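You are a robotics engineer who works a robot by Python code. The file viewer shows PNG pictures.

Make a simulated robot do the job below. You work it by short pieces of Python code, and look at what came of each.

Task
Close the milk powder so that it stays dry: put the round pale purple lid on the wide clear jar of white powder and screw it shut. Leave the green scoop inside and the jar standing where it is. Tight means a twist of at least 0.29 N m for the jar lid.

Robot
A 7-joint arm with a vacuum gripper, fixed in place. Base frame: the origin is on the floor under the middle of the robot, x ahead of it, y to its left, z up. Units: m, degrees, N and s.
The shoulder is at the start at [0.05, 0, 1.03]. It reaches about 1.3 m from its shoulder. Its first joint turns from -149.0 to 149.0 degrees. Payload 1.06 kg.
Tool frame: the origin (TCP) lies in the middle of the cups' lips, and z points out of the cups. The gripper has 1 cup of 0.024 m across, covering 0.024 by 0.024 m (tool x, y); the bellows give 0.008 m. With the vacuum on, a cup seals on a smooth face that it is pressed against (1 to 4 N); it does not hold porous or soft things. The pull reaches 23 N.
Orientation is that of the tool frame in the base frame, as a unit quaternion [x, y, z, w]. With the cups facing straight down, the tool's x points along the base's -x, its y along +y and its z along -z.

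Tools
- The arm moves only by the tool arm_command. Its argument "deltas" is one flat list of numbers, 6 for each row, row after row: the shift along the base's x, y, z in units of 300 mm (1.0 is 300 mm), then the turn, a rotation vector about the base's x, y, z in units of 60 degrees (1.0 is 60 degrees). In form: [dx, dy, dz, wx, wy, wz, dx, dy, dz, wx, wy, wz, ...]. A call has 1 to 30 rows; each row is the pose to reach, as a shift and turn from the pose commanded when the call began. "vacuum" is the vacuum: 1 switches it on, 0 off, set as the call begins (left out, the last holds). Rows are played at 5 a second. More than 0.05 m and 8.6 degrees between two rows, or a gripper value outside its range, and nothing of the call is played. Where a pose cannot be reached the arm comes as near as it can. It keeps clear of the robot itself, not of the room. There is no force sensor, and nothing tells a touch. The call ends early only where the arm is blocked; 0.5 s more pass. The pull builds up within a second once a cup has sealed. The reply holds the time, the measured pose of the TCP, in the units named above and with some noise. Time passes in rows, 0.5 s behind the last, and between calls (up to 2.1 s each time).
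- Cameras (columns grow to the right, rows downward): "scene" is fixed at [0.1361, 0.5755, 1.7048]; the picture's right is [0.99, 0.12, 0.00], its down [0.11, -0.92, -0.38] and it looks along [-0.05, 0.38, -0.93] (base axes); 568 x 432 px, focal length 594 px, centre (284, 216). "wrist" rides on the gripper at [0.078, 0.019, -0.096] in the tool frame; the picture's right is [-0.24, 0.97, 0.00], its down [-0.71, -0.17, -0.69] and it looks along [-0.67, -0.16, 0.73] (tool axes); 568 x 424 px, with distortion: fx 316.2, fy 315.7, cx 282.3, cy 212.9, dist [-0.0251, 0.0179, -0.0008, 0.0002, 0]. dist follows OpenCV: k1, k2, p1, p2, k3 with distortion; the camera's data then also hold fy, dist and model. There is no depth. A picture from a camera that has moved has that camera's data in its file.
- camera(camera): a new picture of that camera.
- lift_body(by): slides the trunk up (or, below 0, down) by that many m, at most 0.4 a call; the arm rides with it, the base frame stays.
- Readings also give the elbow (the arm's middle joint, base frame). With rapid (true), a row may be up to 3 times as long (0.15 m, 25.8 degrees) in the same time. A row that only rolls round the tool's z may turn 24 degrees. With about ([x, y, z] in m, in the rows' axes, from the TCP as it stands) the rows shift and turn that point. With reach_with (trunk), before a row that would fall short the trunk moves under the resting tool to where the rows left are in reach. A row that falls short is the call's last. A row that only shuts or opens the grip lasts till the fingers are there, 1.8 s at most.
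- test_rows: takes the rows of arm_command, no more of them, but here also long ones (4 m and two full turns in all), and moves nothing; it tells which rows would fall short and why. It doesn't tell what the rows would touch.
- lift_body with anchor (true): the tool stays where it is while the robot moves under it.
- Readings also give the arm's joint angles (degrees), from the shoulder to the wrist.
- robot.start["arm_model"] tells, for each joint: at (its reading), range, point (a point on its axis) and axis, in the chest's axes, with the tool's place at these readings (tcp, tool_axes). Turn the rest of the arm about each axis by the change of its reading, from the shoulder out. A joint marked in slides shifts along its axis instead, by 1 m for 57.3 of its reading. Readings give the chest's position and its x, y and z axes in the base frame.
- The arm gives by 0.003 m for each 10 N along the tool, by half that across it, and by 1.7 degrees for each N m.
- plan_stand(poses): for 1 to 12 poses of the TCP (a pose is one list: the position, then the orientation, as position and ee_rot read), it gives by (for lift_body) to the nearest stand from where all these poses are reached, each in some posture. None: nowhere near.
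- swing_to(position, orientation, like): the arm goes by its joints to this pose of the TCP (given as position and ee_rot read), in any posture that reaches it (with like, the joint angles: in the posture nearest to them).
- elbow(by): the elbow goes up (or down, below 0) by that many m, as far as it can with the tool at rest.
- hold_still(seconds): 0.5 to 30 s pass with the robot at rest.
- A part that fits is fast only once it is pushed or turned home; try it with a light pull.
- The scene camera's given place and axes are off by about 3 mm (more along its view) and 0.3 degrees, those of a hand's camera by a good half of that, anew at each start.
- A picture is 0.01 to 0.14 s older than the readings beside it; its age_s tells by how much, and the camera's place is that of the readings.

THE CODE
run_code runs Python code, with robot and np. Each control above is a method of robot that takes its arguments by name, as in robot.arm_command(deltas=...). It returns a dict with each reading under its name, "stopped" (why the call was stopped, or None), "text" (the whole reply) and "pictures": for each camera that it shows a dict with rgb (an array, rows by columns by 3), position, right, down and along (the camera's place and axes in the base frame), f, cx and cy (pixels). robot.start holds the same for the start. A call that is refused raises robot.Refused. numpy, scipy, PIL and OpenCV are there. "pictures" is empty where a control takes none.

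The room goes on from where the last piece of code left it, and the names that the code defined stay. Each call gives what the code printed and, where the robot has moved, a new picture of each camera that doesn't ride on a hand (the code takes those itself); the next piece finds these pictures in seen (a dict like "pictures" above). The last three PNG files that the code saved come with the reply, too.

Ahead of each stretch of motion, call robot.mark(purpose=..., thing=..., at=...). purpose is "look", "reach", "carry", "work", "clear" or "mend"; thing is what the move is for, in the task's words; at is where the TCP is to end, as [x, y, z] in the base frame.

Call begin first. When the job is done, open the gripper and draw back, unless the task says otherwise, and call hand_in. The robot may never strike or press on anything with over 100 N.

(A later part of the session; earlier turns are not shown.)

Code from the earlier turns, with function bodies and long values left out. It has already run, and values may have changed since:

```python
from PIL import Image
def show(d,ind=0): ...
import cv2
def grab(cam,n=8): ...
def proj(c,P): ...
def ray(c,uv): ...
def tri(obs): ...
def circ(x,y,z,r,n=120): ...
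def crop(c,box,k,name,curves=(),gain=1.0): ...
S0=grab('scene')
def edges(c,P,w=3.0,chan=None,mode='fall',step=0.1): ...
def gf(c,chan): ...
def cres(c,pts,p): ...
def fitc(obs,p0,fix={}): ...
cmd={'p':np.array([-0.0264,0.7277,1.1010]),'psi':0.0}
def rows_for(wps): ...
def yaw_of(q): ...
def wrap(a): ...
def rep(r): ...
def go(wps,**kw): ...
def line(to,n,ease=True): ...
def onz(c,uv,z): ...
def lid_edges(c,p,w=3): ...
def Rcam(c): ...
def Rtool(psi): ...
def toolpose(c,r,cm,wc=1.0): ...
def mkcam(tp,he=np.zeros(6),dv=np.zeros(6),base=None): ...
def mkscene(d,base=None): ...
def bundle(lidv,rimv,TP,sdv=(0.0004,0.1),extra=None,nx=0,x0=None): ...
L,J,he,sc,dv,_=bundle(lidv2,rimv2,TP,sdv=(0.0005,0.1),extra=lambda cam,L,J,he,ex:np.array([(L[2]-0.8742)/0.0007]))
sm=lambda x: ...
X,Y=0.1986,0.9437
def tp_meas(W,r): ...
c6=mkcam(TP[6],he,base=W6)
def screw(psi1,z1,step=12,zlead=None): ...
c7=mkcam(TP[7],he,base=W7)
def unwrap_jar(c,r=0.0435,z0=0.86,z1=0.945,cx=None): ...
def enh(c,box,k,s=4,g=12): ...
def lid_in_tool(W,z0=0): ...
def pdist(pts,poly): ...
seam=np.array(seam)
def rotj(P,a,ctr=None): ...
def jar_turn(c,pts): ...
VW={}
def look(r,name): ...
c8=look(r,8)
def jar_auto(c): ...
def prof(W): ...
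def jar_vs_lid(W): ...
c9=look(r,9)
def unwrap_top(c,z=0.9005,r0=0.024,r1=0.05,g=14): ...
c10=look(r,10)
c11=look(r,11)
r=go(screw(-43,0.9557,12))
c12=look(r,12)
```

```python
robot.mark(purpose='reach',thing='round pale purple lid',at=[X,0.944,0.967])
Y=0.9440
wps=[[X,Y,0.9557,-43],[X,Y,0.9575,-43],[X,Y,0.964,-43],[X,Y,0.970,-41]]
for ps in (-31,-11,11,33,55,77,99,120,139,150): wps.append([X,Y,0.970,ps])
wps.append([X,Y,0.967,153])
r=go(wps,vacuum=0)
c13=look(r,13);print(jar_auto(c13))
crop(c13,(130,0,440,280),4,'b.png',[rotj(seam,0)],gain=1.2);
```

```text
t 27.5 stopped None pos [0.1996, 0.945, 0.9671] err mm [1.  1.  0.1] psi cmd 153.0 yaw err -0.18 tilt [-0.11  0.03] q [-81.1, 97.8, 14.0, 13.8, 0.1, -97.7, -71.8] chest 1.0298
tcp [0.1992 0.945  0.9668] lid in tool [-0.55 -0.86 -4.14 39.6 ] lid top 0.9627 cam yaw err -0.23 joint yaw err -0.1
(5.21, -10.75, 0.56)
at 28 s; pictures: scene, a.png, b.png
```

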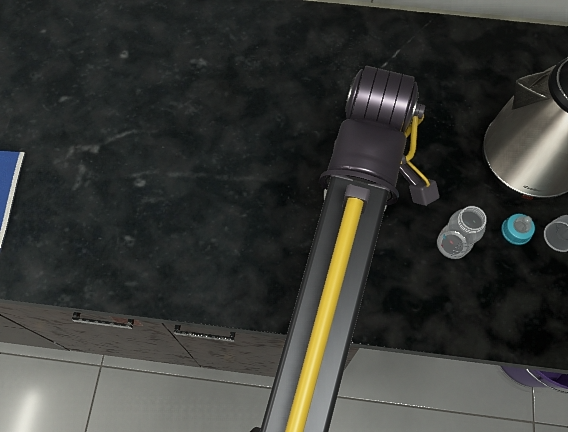

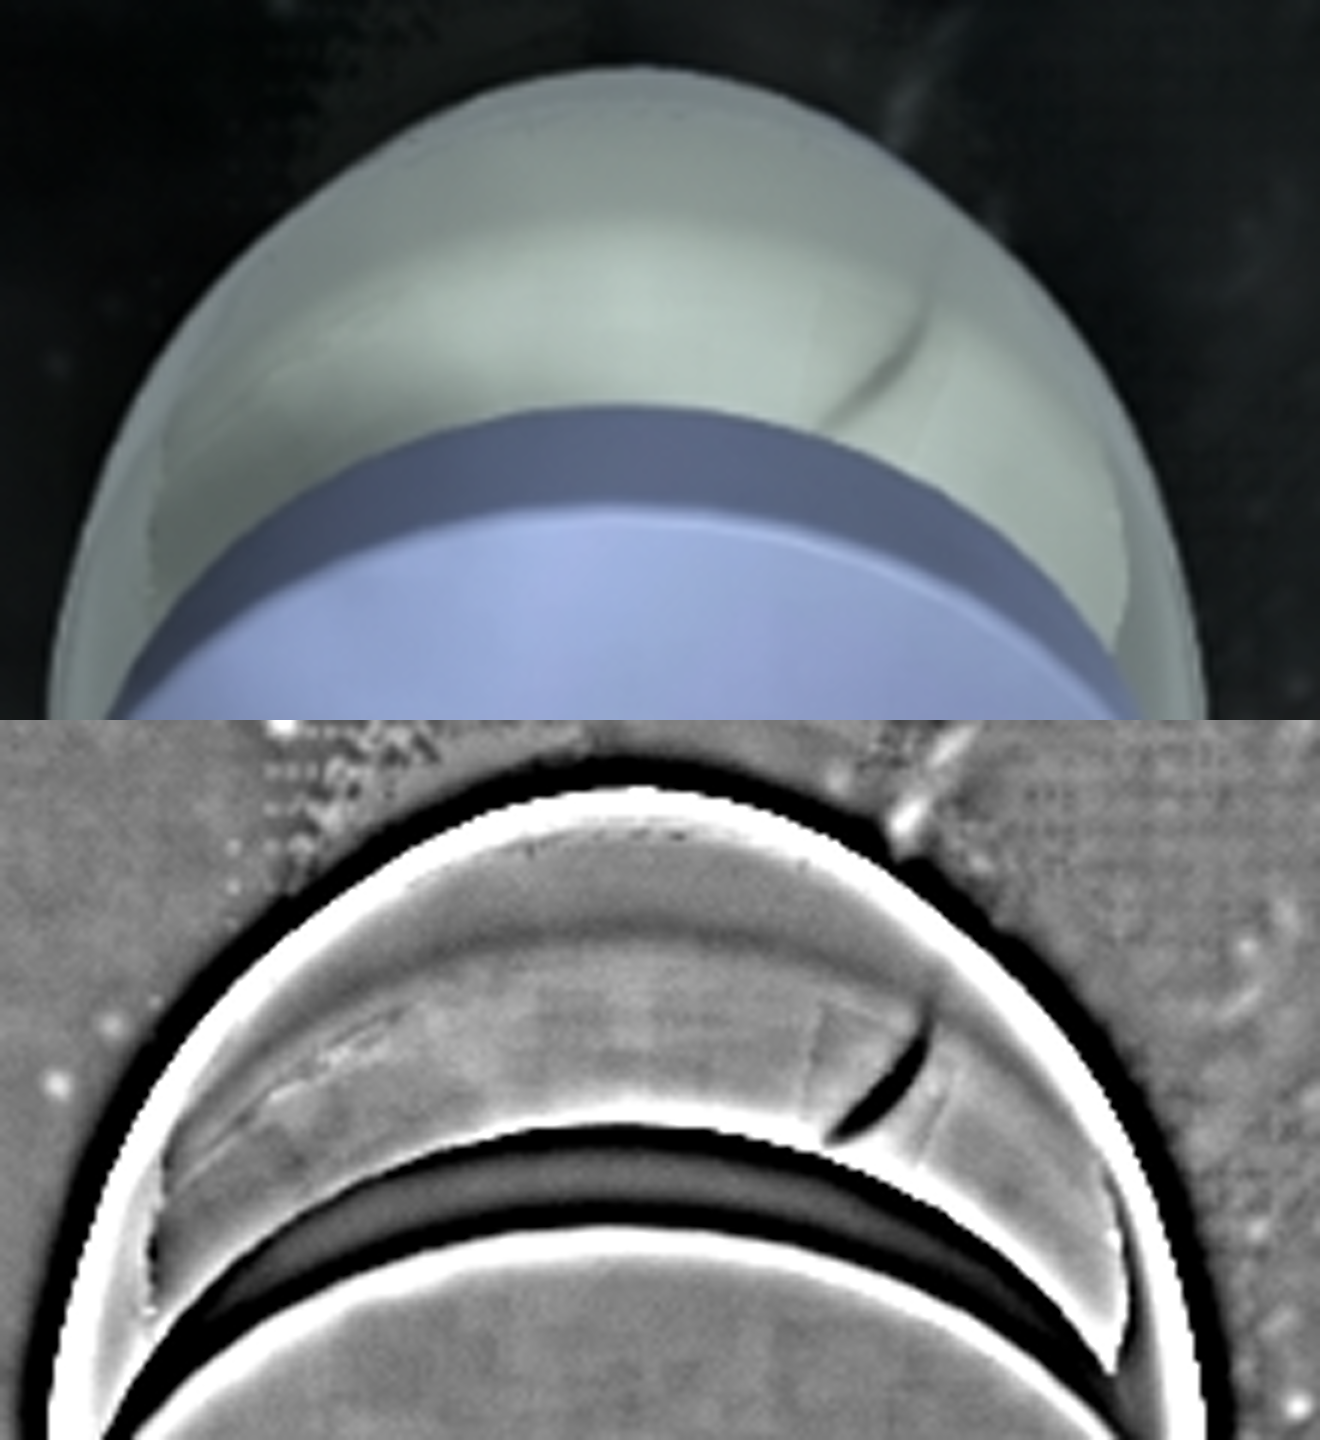

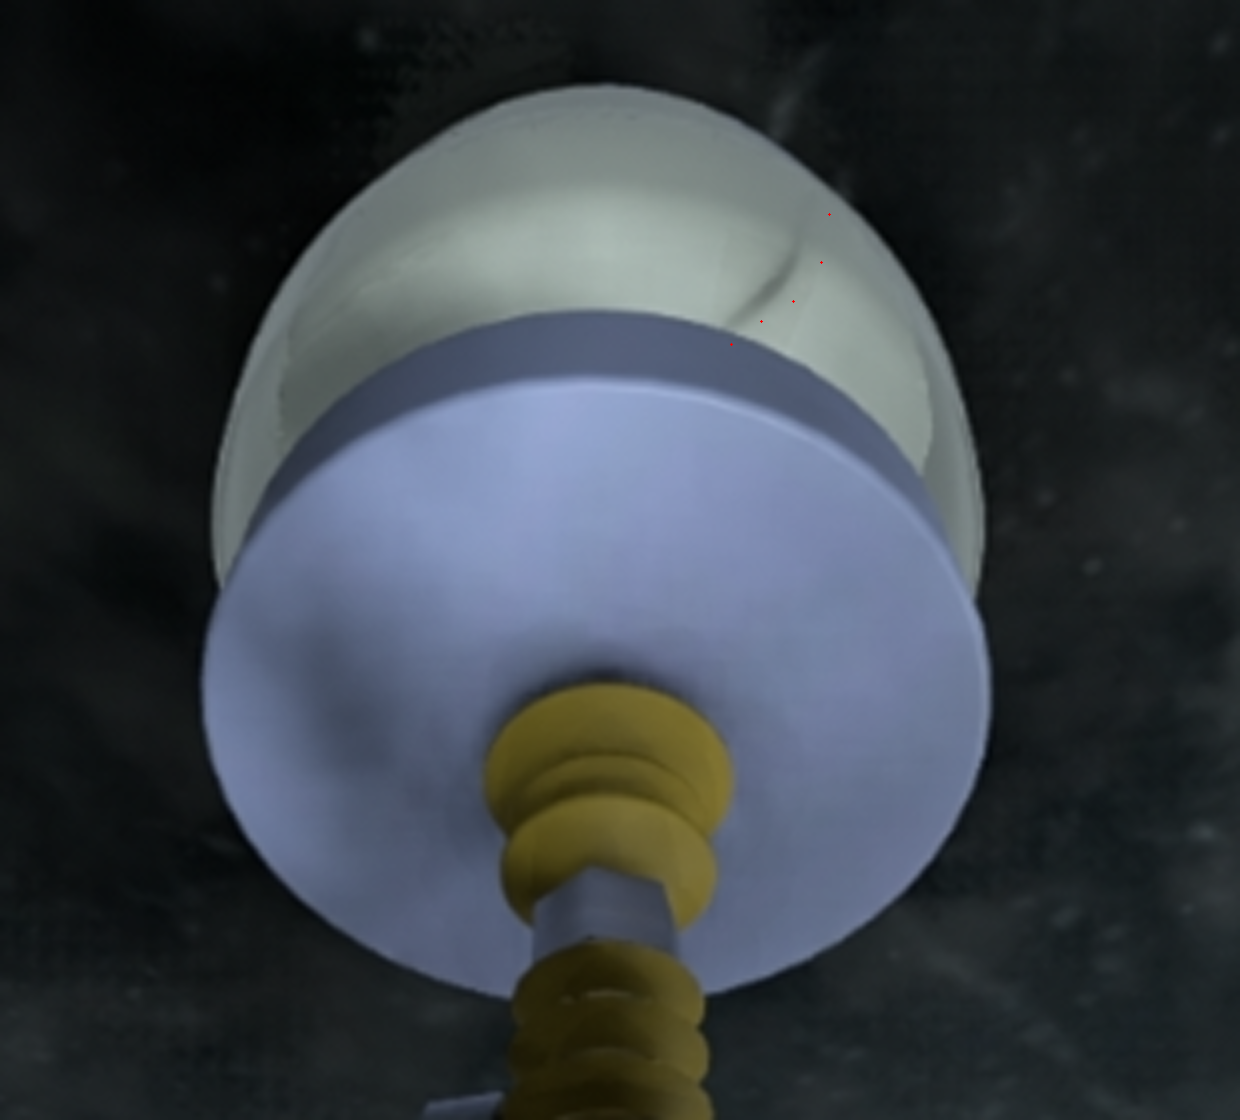

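```python
X,Y=0.1993,0.9445
robot.mark(purpose='work',thing='round pale purple lid',at=[X,Y,0.954])
wps=[[X,Y,0.963,153],[X,Y,0.959,153],[X,Y,0.956,153],[X,Y,0.953,153],[X,Y,0.951,153],[X,Y,0.9495,151],[X,Y,0.948,144],[X,Y,0.9465,135],[X,Y,0.945,126],[X,Y,0.944,117],[X,Y,0.9435,108],[X,Y,0.943,103]]
r=go(wps,vacuum=1);print(r['chest axes'],r['chest position'])
c14=look(r,14);print(jar_auto(c14))
```

```text
t 30.4 stopped None pos [0.1991, 0.945, 0.9536] err mm [-0.2  0.5 10.6] psi cmd 103.0 yaw err 0.65 tilt [0.12 0.34] q [-81.0, 96.9, 14.0, 13.8, 0.0, -96.6, -22.6] chest 1.0291
[[1.0, 0.0001, 0.0004], [-0.0001, 1.0, 0.0016], [-0.0004, -0.0016, 1.0]] [-0.0014, -0.0019, 1.0291]
tcp [0.1991 0.9452 0.9534] lid in tool [ 0.53 -0.15  7.79 39.6 ] lid top 0.9612 cam yaw err 0.65 joint yaw err 0.6
(2.24, -8.42, 0.19)
at 30 s; pictures: scene, a.png
```

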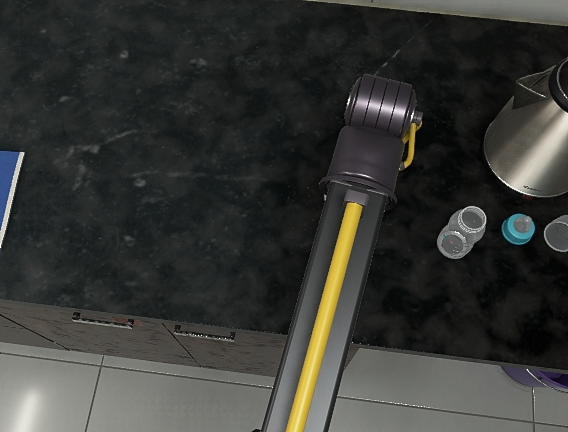

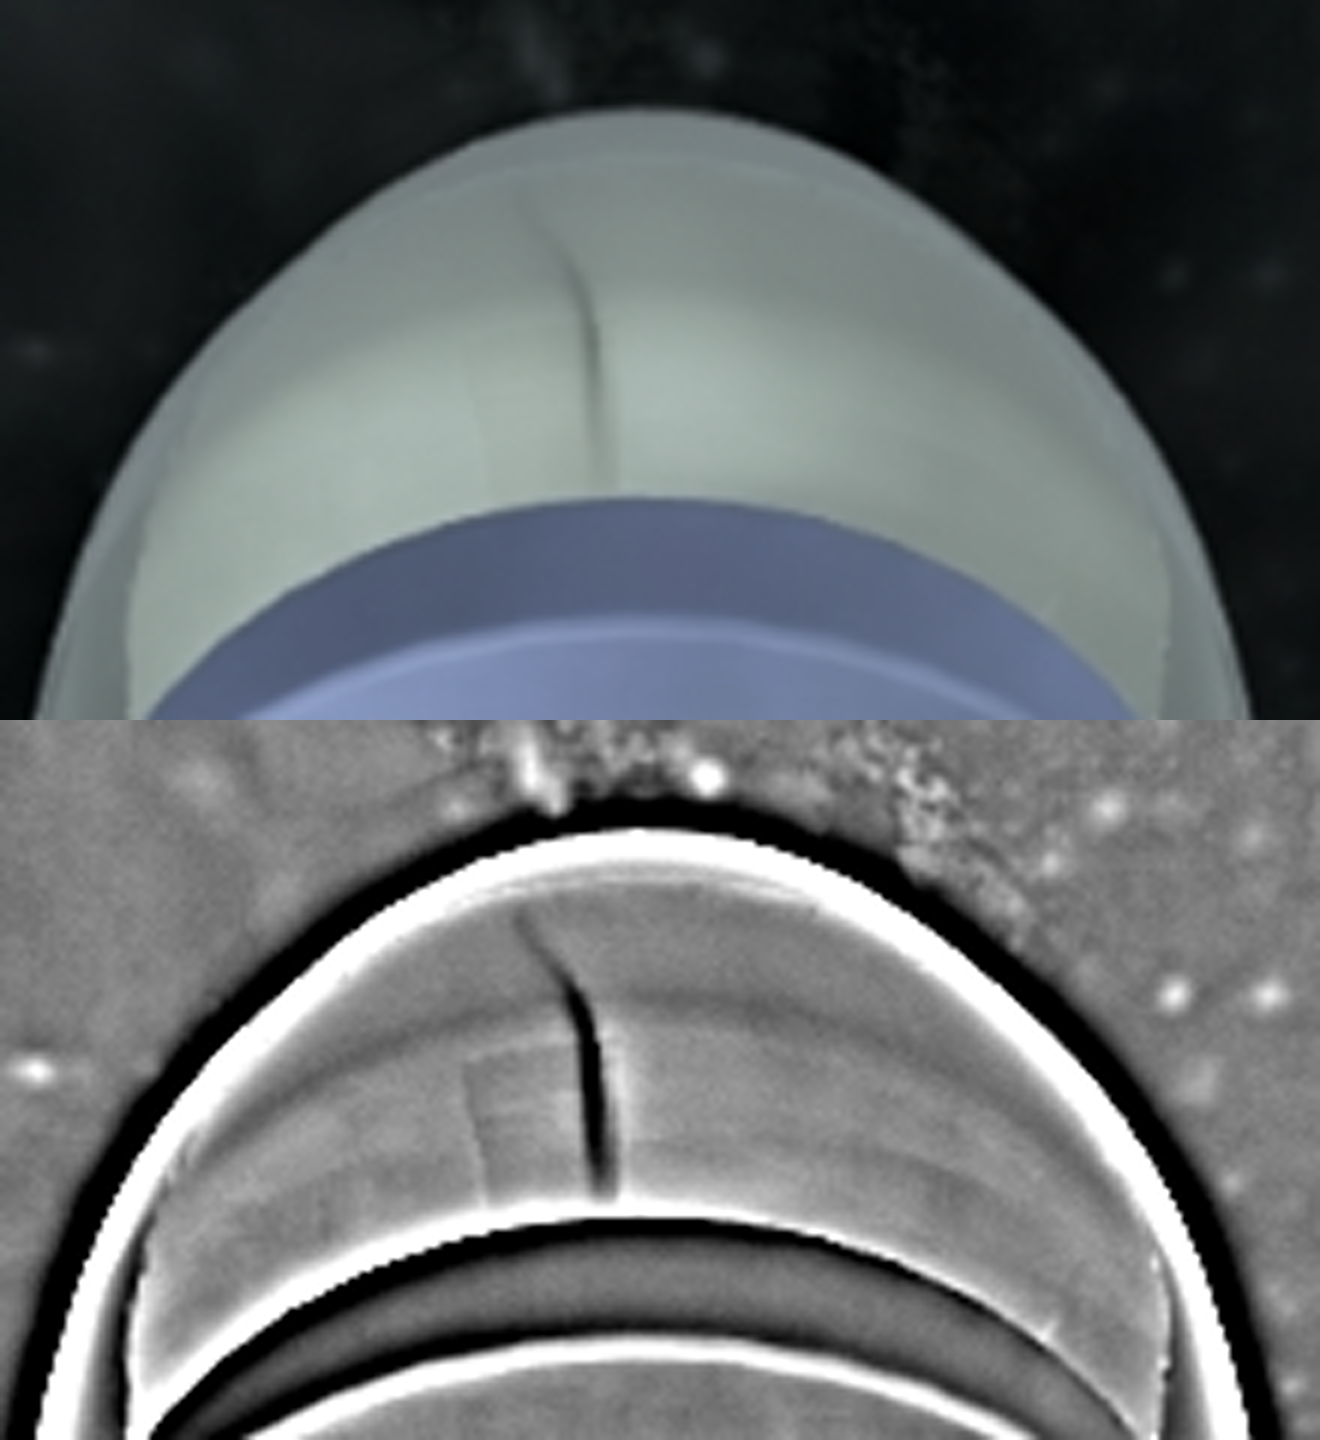

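```python
r=go([[X,Y,0.9415,102],[X,Y,0.9408,99],[X,Y,0.9408,95],[X,Y,0.9408,92],[X,Y,0.9408,91]]);print(r['chest axes'],r['chest position'])
c15=look(r,15);print(jar_auto(c15))
```

```text
t 31.7 stopped None pos [0.1988, 0.9426, 0.9536] err mm [-0.5 -1.9 12.8] psi cmd 91.0 yaw err 0.95 tilt [0.16 0.16] q [-81.1, 96.8, 13.9, 13.8, -0.2, -96.8, -10.9] chest 1.0291
[[1.0, -0.0001, 0.0004], [0.0001, 1.0, 0.002], [-0.0004, -0.002, 1.0]] [-0.0013, -0.0023, 1.0291]
tcp [0.1992 0.9431 0.9529] lid in tool [ 0.43 -0.15  8.37 39.6 ] lid top 0.9612 cam yaw err 0.89 joint yaw err 1.0
(-7.28, -8.1, 0.36)
at 32 s; pictures: scene, a.png
```

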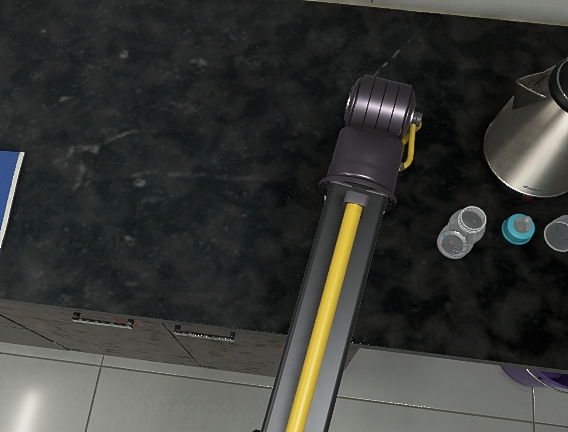

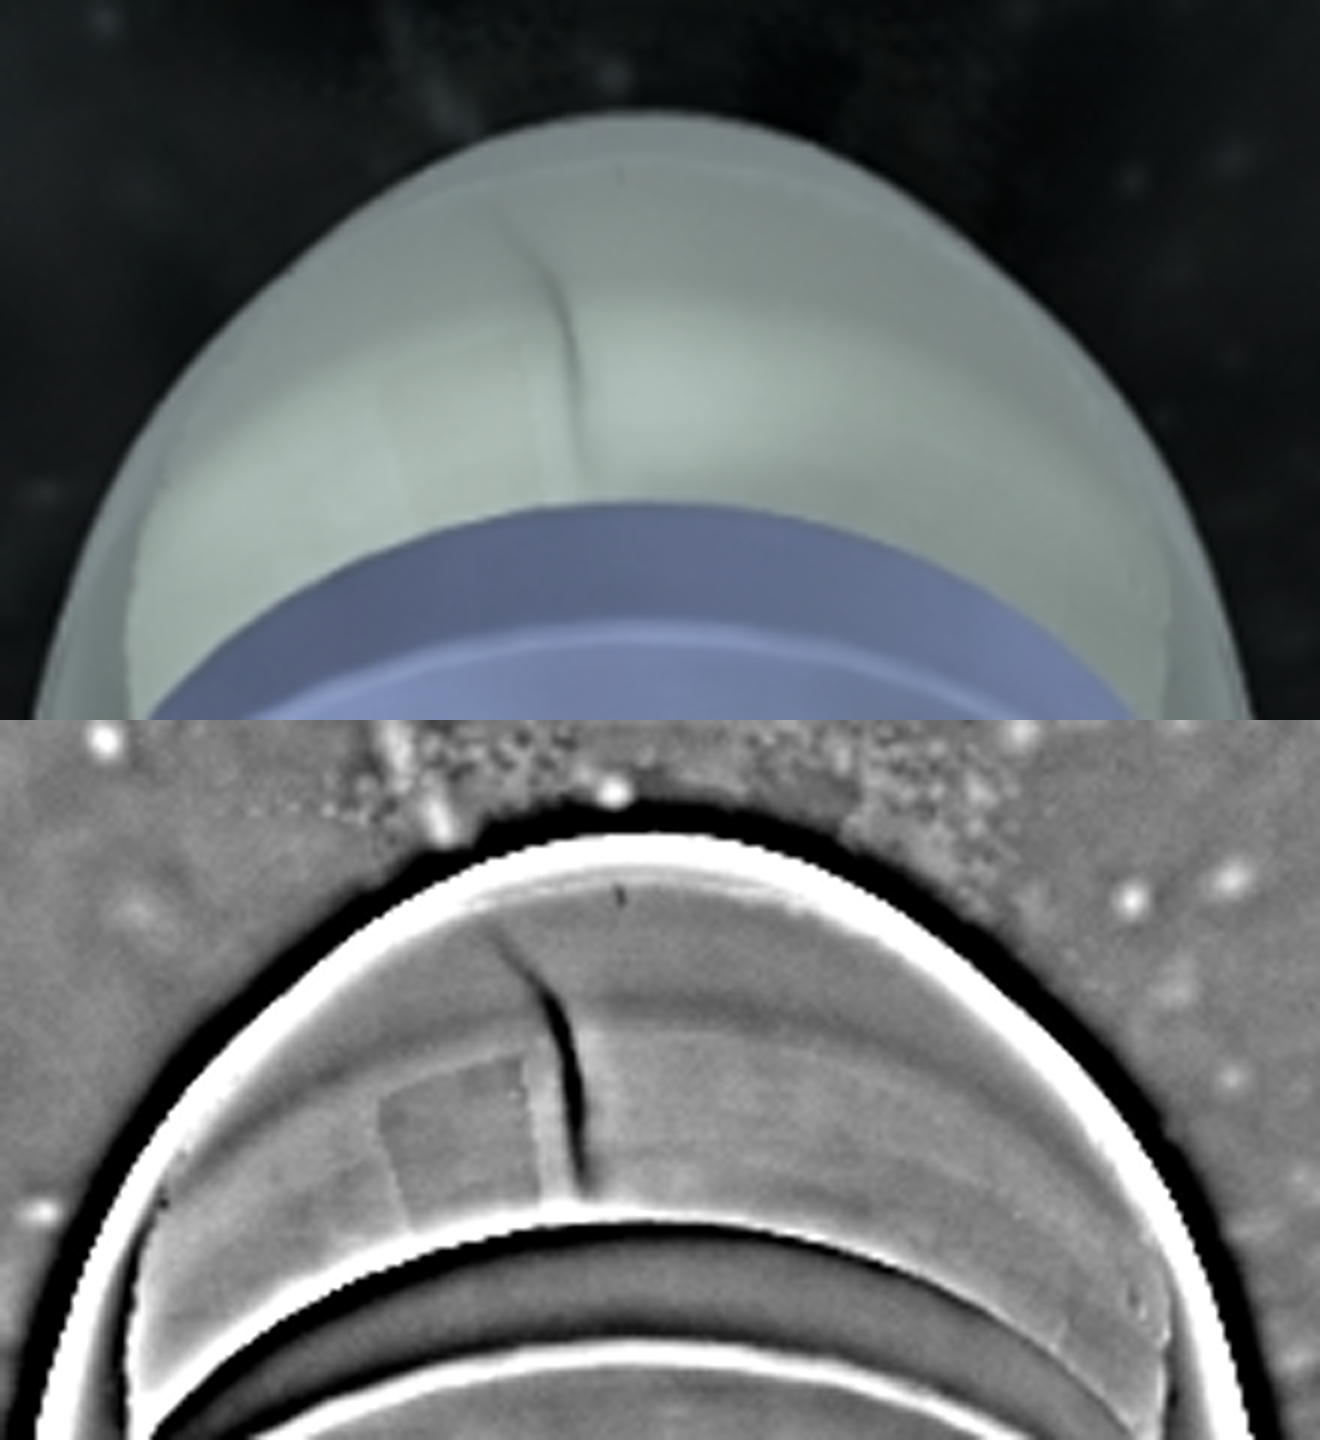

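```python
robot.mark(purpose='clear',thing='round pale purple lid',at=[0.08,0.86,1.05])
r=go([[X,Y,0.944,91.5],[X,Y,0.949,92],[X,Y,0.954,92],[X,Y,0.961,92],[X,Y,0.975,92],[0.194,0.941,0.997,92],[0.178,0.930,1.020,92],[0.150,0.910,1.037,92],[0.118,0.887,1.046,92],[0.092,0.868,1.049,92],[0.08,0.86,1.05,92]],vacuum=0)
WF=grab('wrist');SF=grab('scene');cF=mkcam(toolpose(WF,r,cmd),he,base=WF);sF=mkscene(sc,base=SF)
p=[J[0],J[1],0.962,0.0396]
for it in range(3):
    ob=[]
    for c in (sF,cF):
        e,st=edges(c,circ(*p),w=2,chan=(-0.5,-0.5,1.3)); ob.append((c,e[st>5]))
    p,rr=fitc(ob,p)
print('lid',np.round(p,4),rr)
a=crop(sF,(315,150,400,240),9,None,[circ(*p),rotj(seam,-8)]); u=proj(cF,[J[0],J[1],0.92])[0].astype(int)
b=crop(cF,(u[0]-81,u[1]-81,u[0]+81,u[1]+81),5,None,[circ(*p)],gain=1.2)
Image.fromarray(np.hstack([a,b])).save('a.png')
Image.fromarray(np.clip(np.abs(SF['rgb']-S0['rgb'])*3,0,255).astype(np.uint8)).resize((1136,864)).save('b.png')
```

```text
t 34.3 stopped None pos [0.0807, 0.8606, 1.0499] err mm [ 0.7  0.6 -0.1] psi cmd 92.0 yaw err -0.3 tilt [ 0.33 -0.16] q [-88.1, 103.9, 11.8, 11.6, -0.3, -104.0, -3.8] chest 1.0307
lid [0.1991 0.9443 0.9613 0.0398] [0.16, 0.23]
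at 34 s; pictures: scene, a.png, b.png
```

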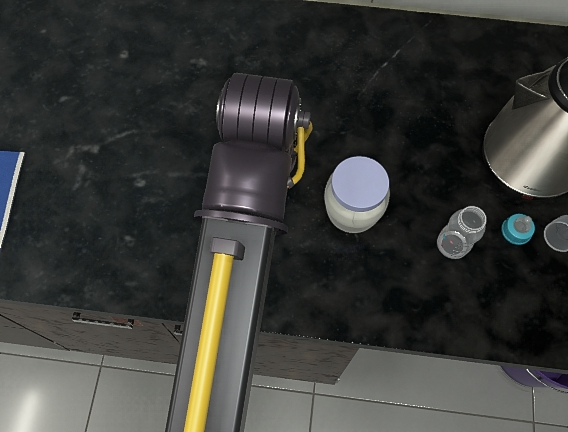

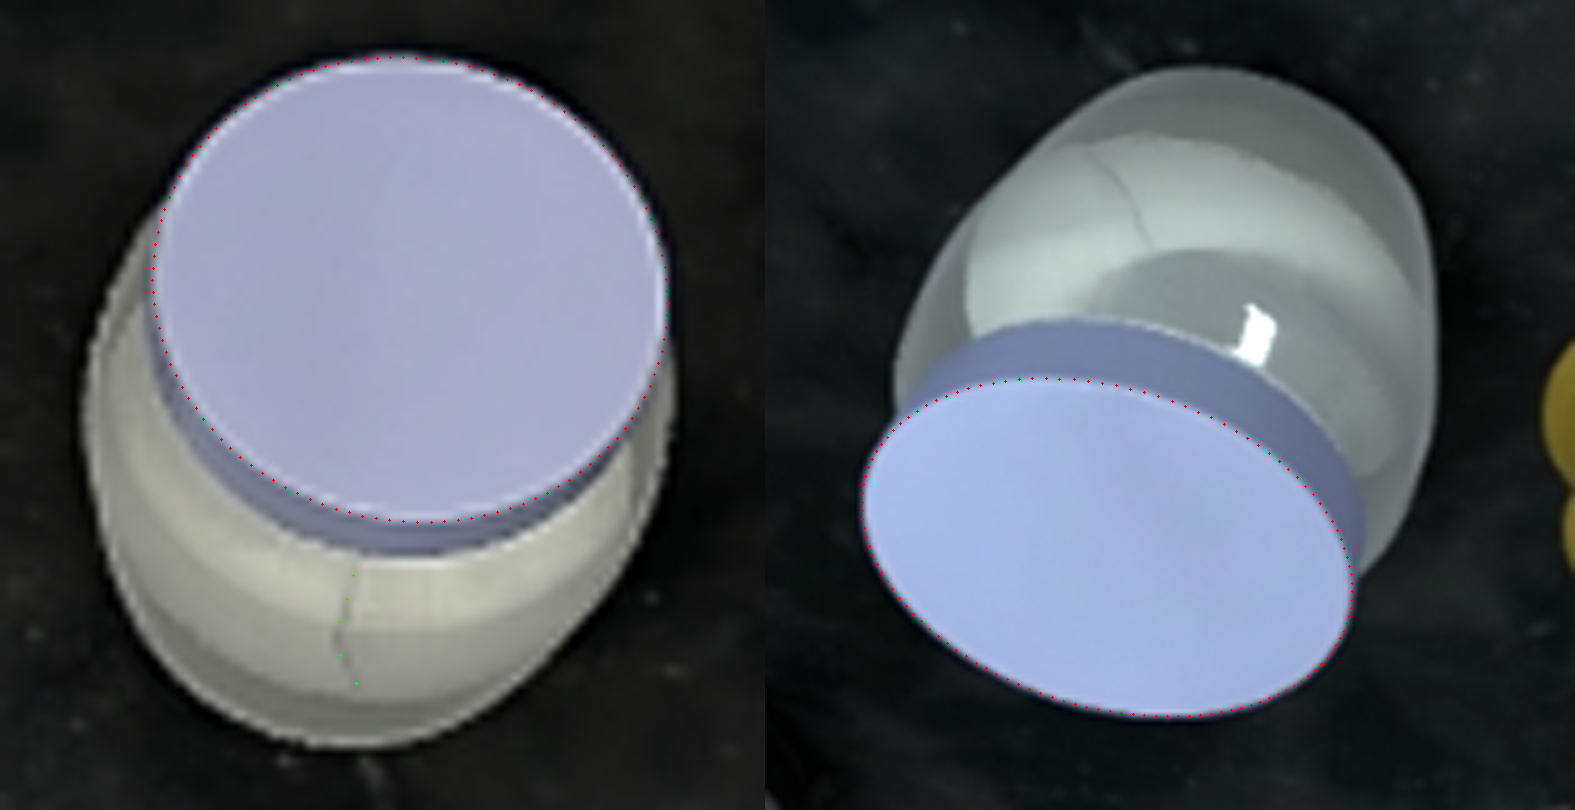

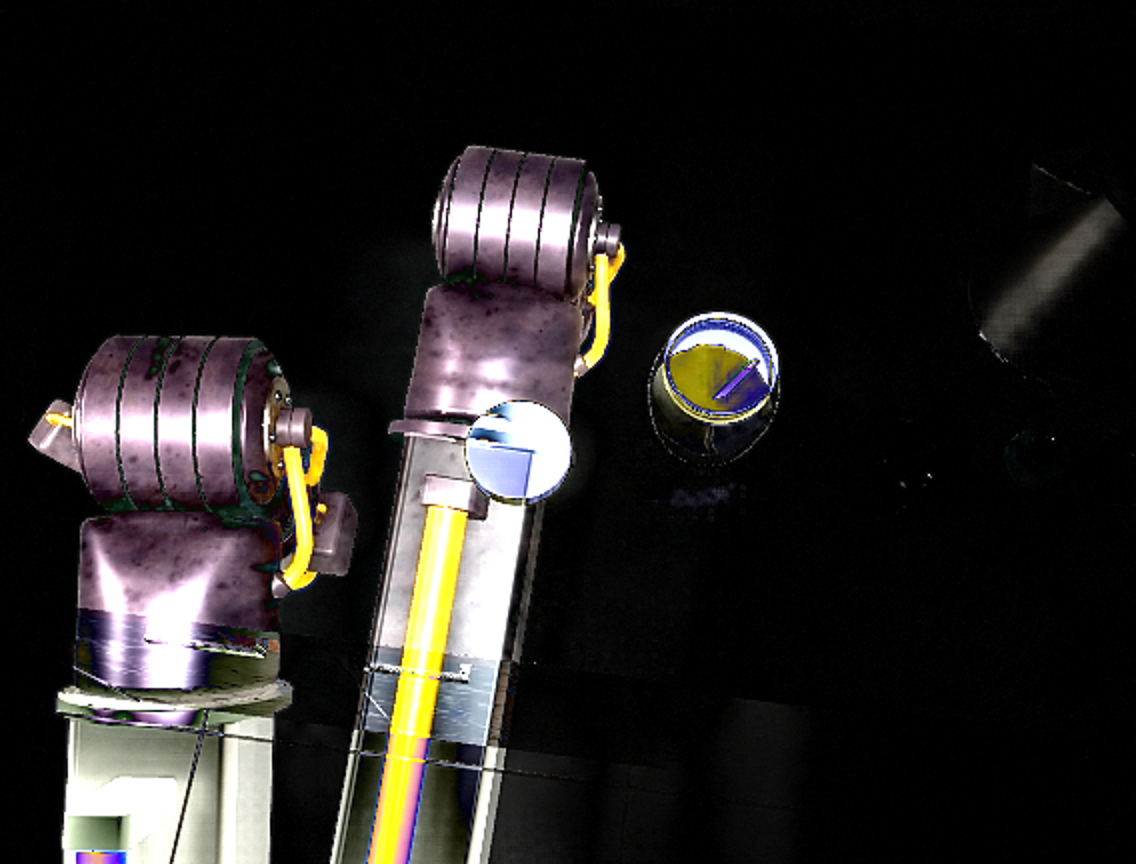

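Request:
hand_in()

```text
Handed in.
```

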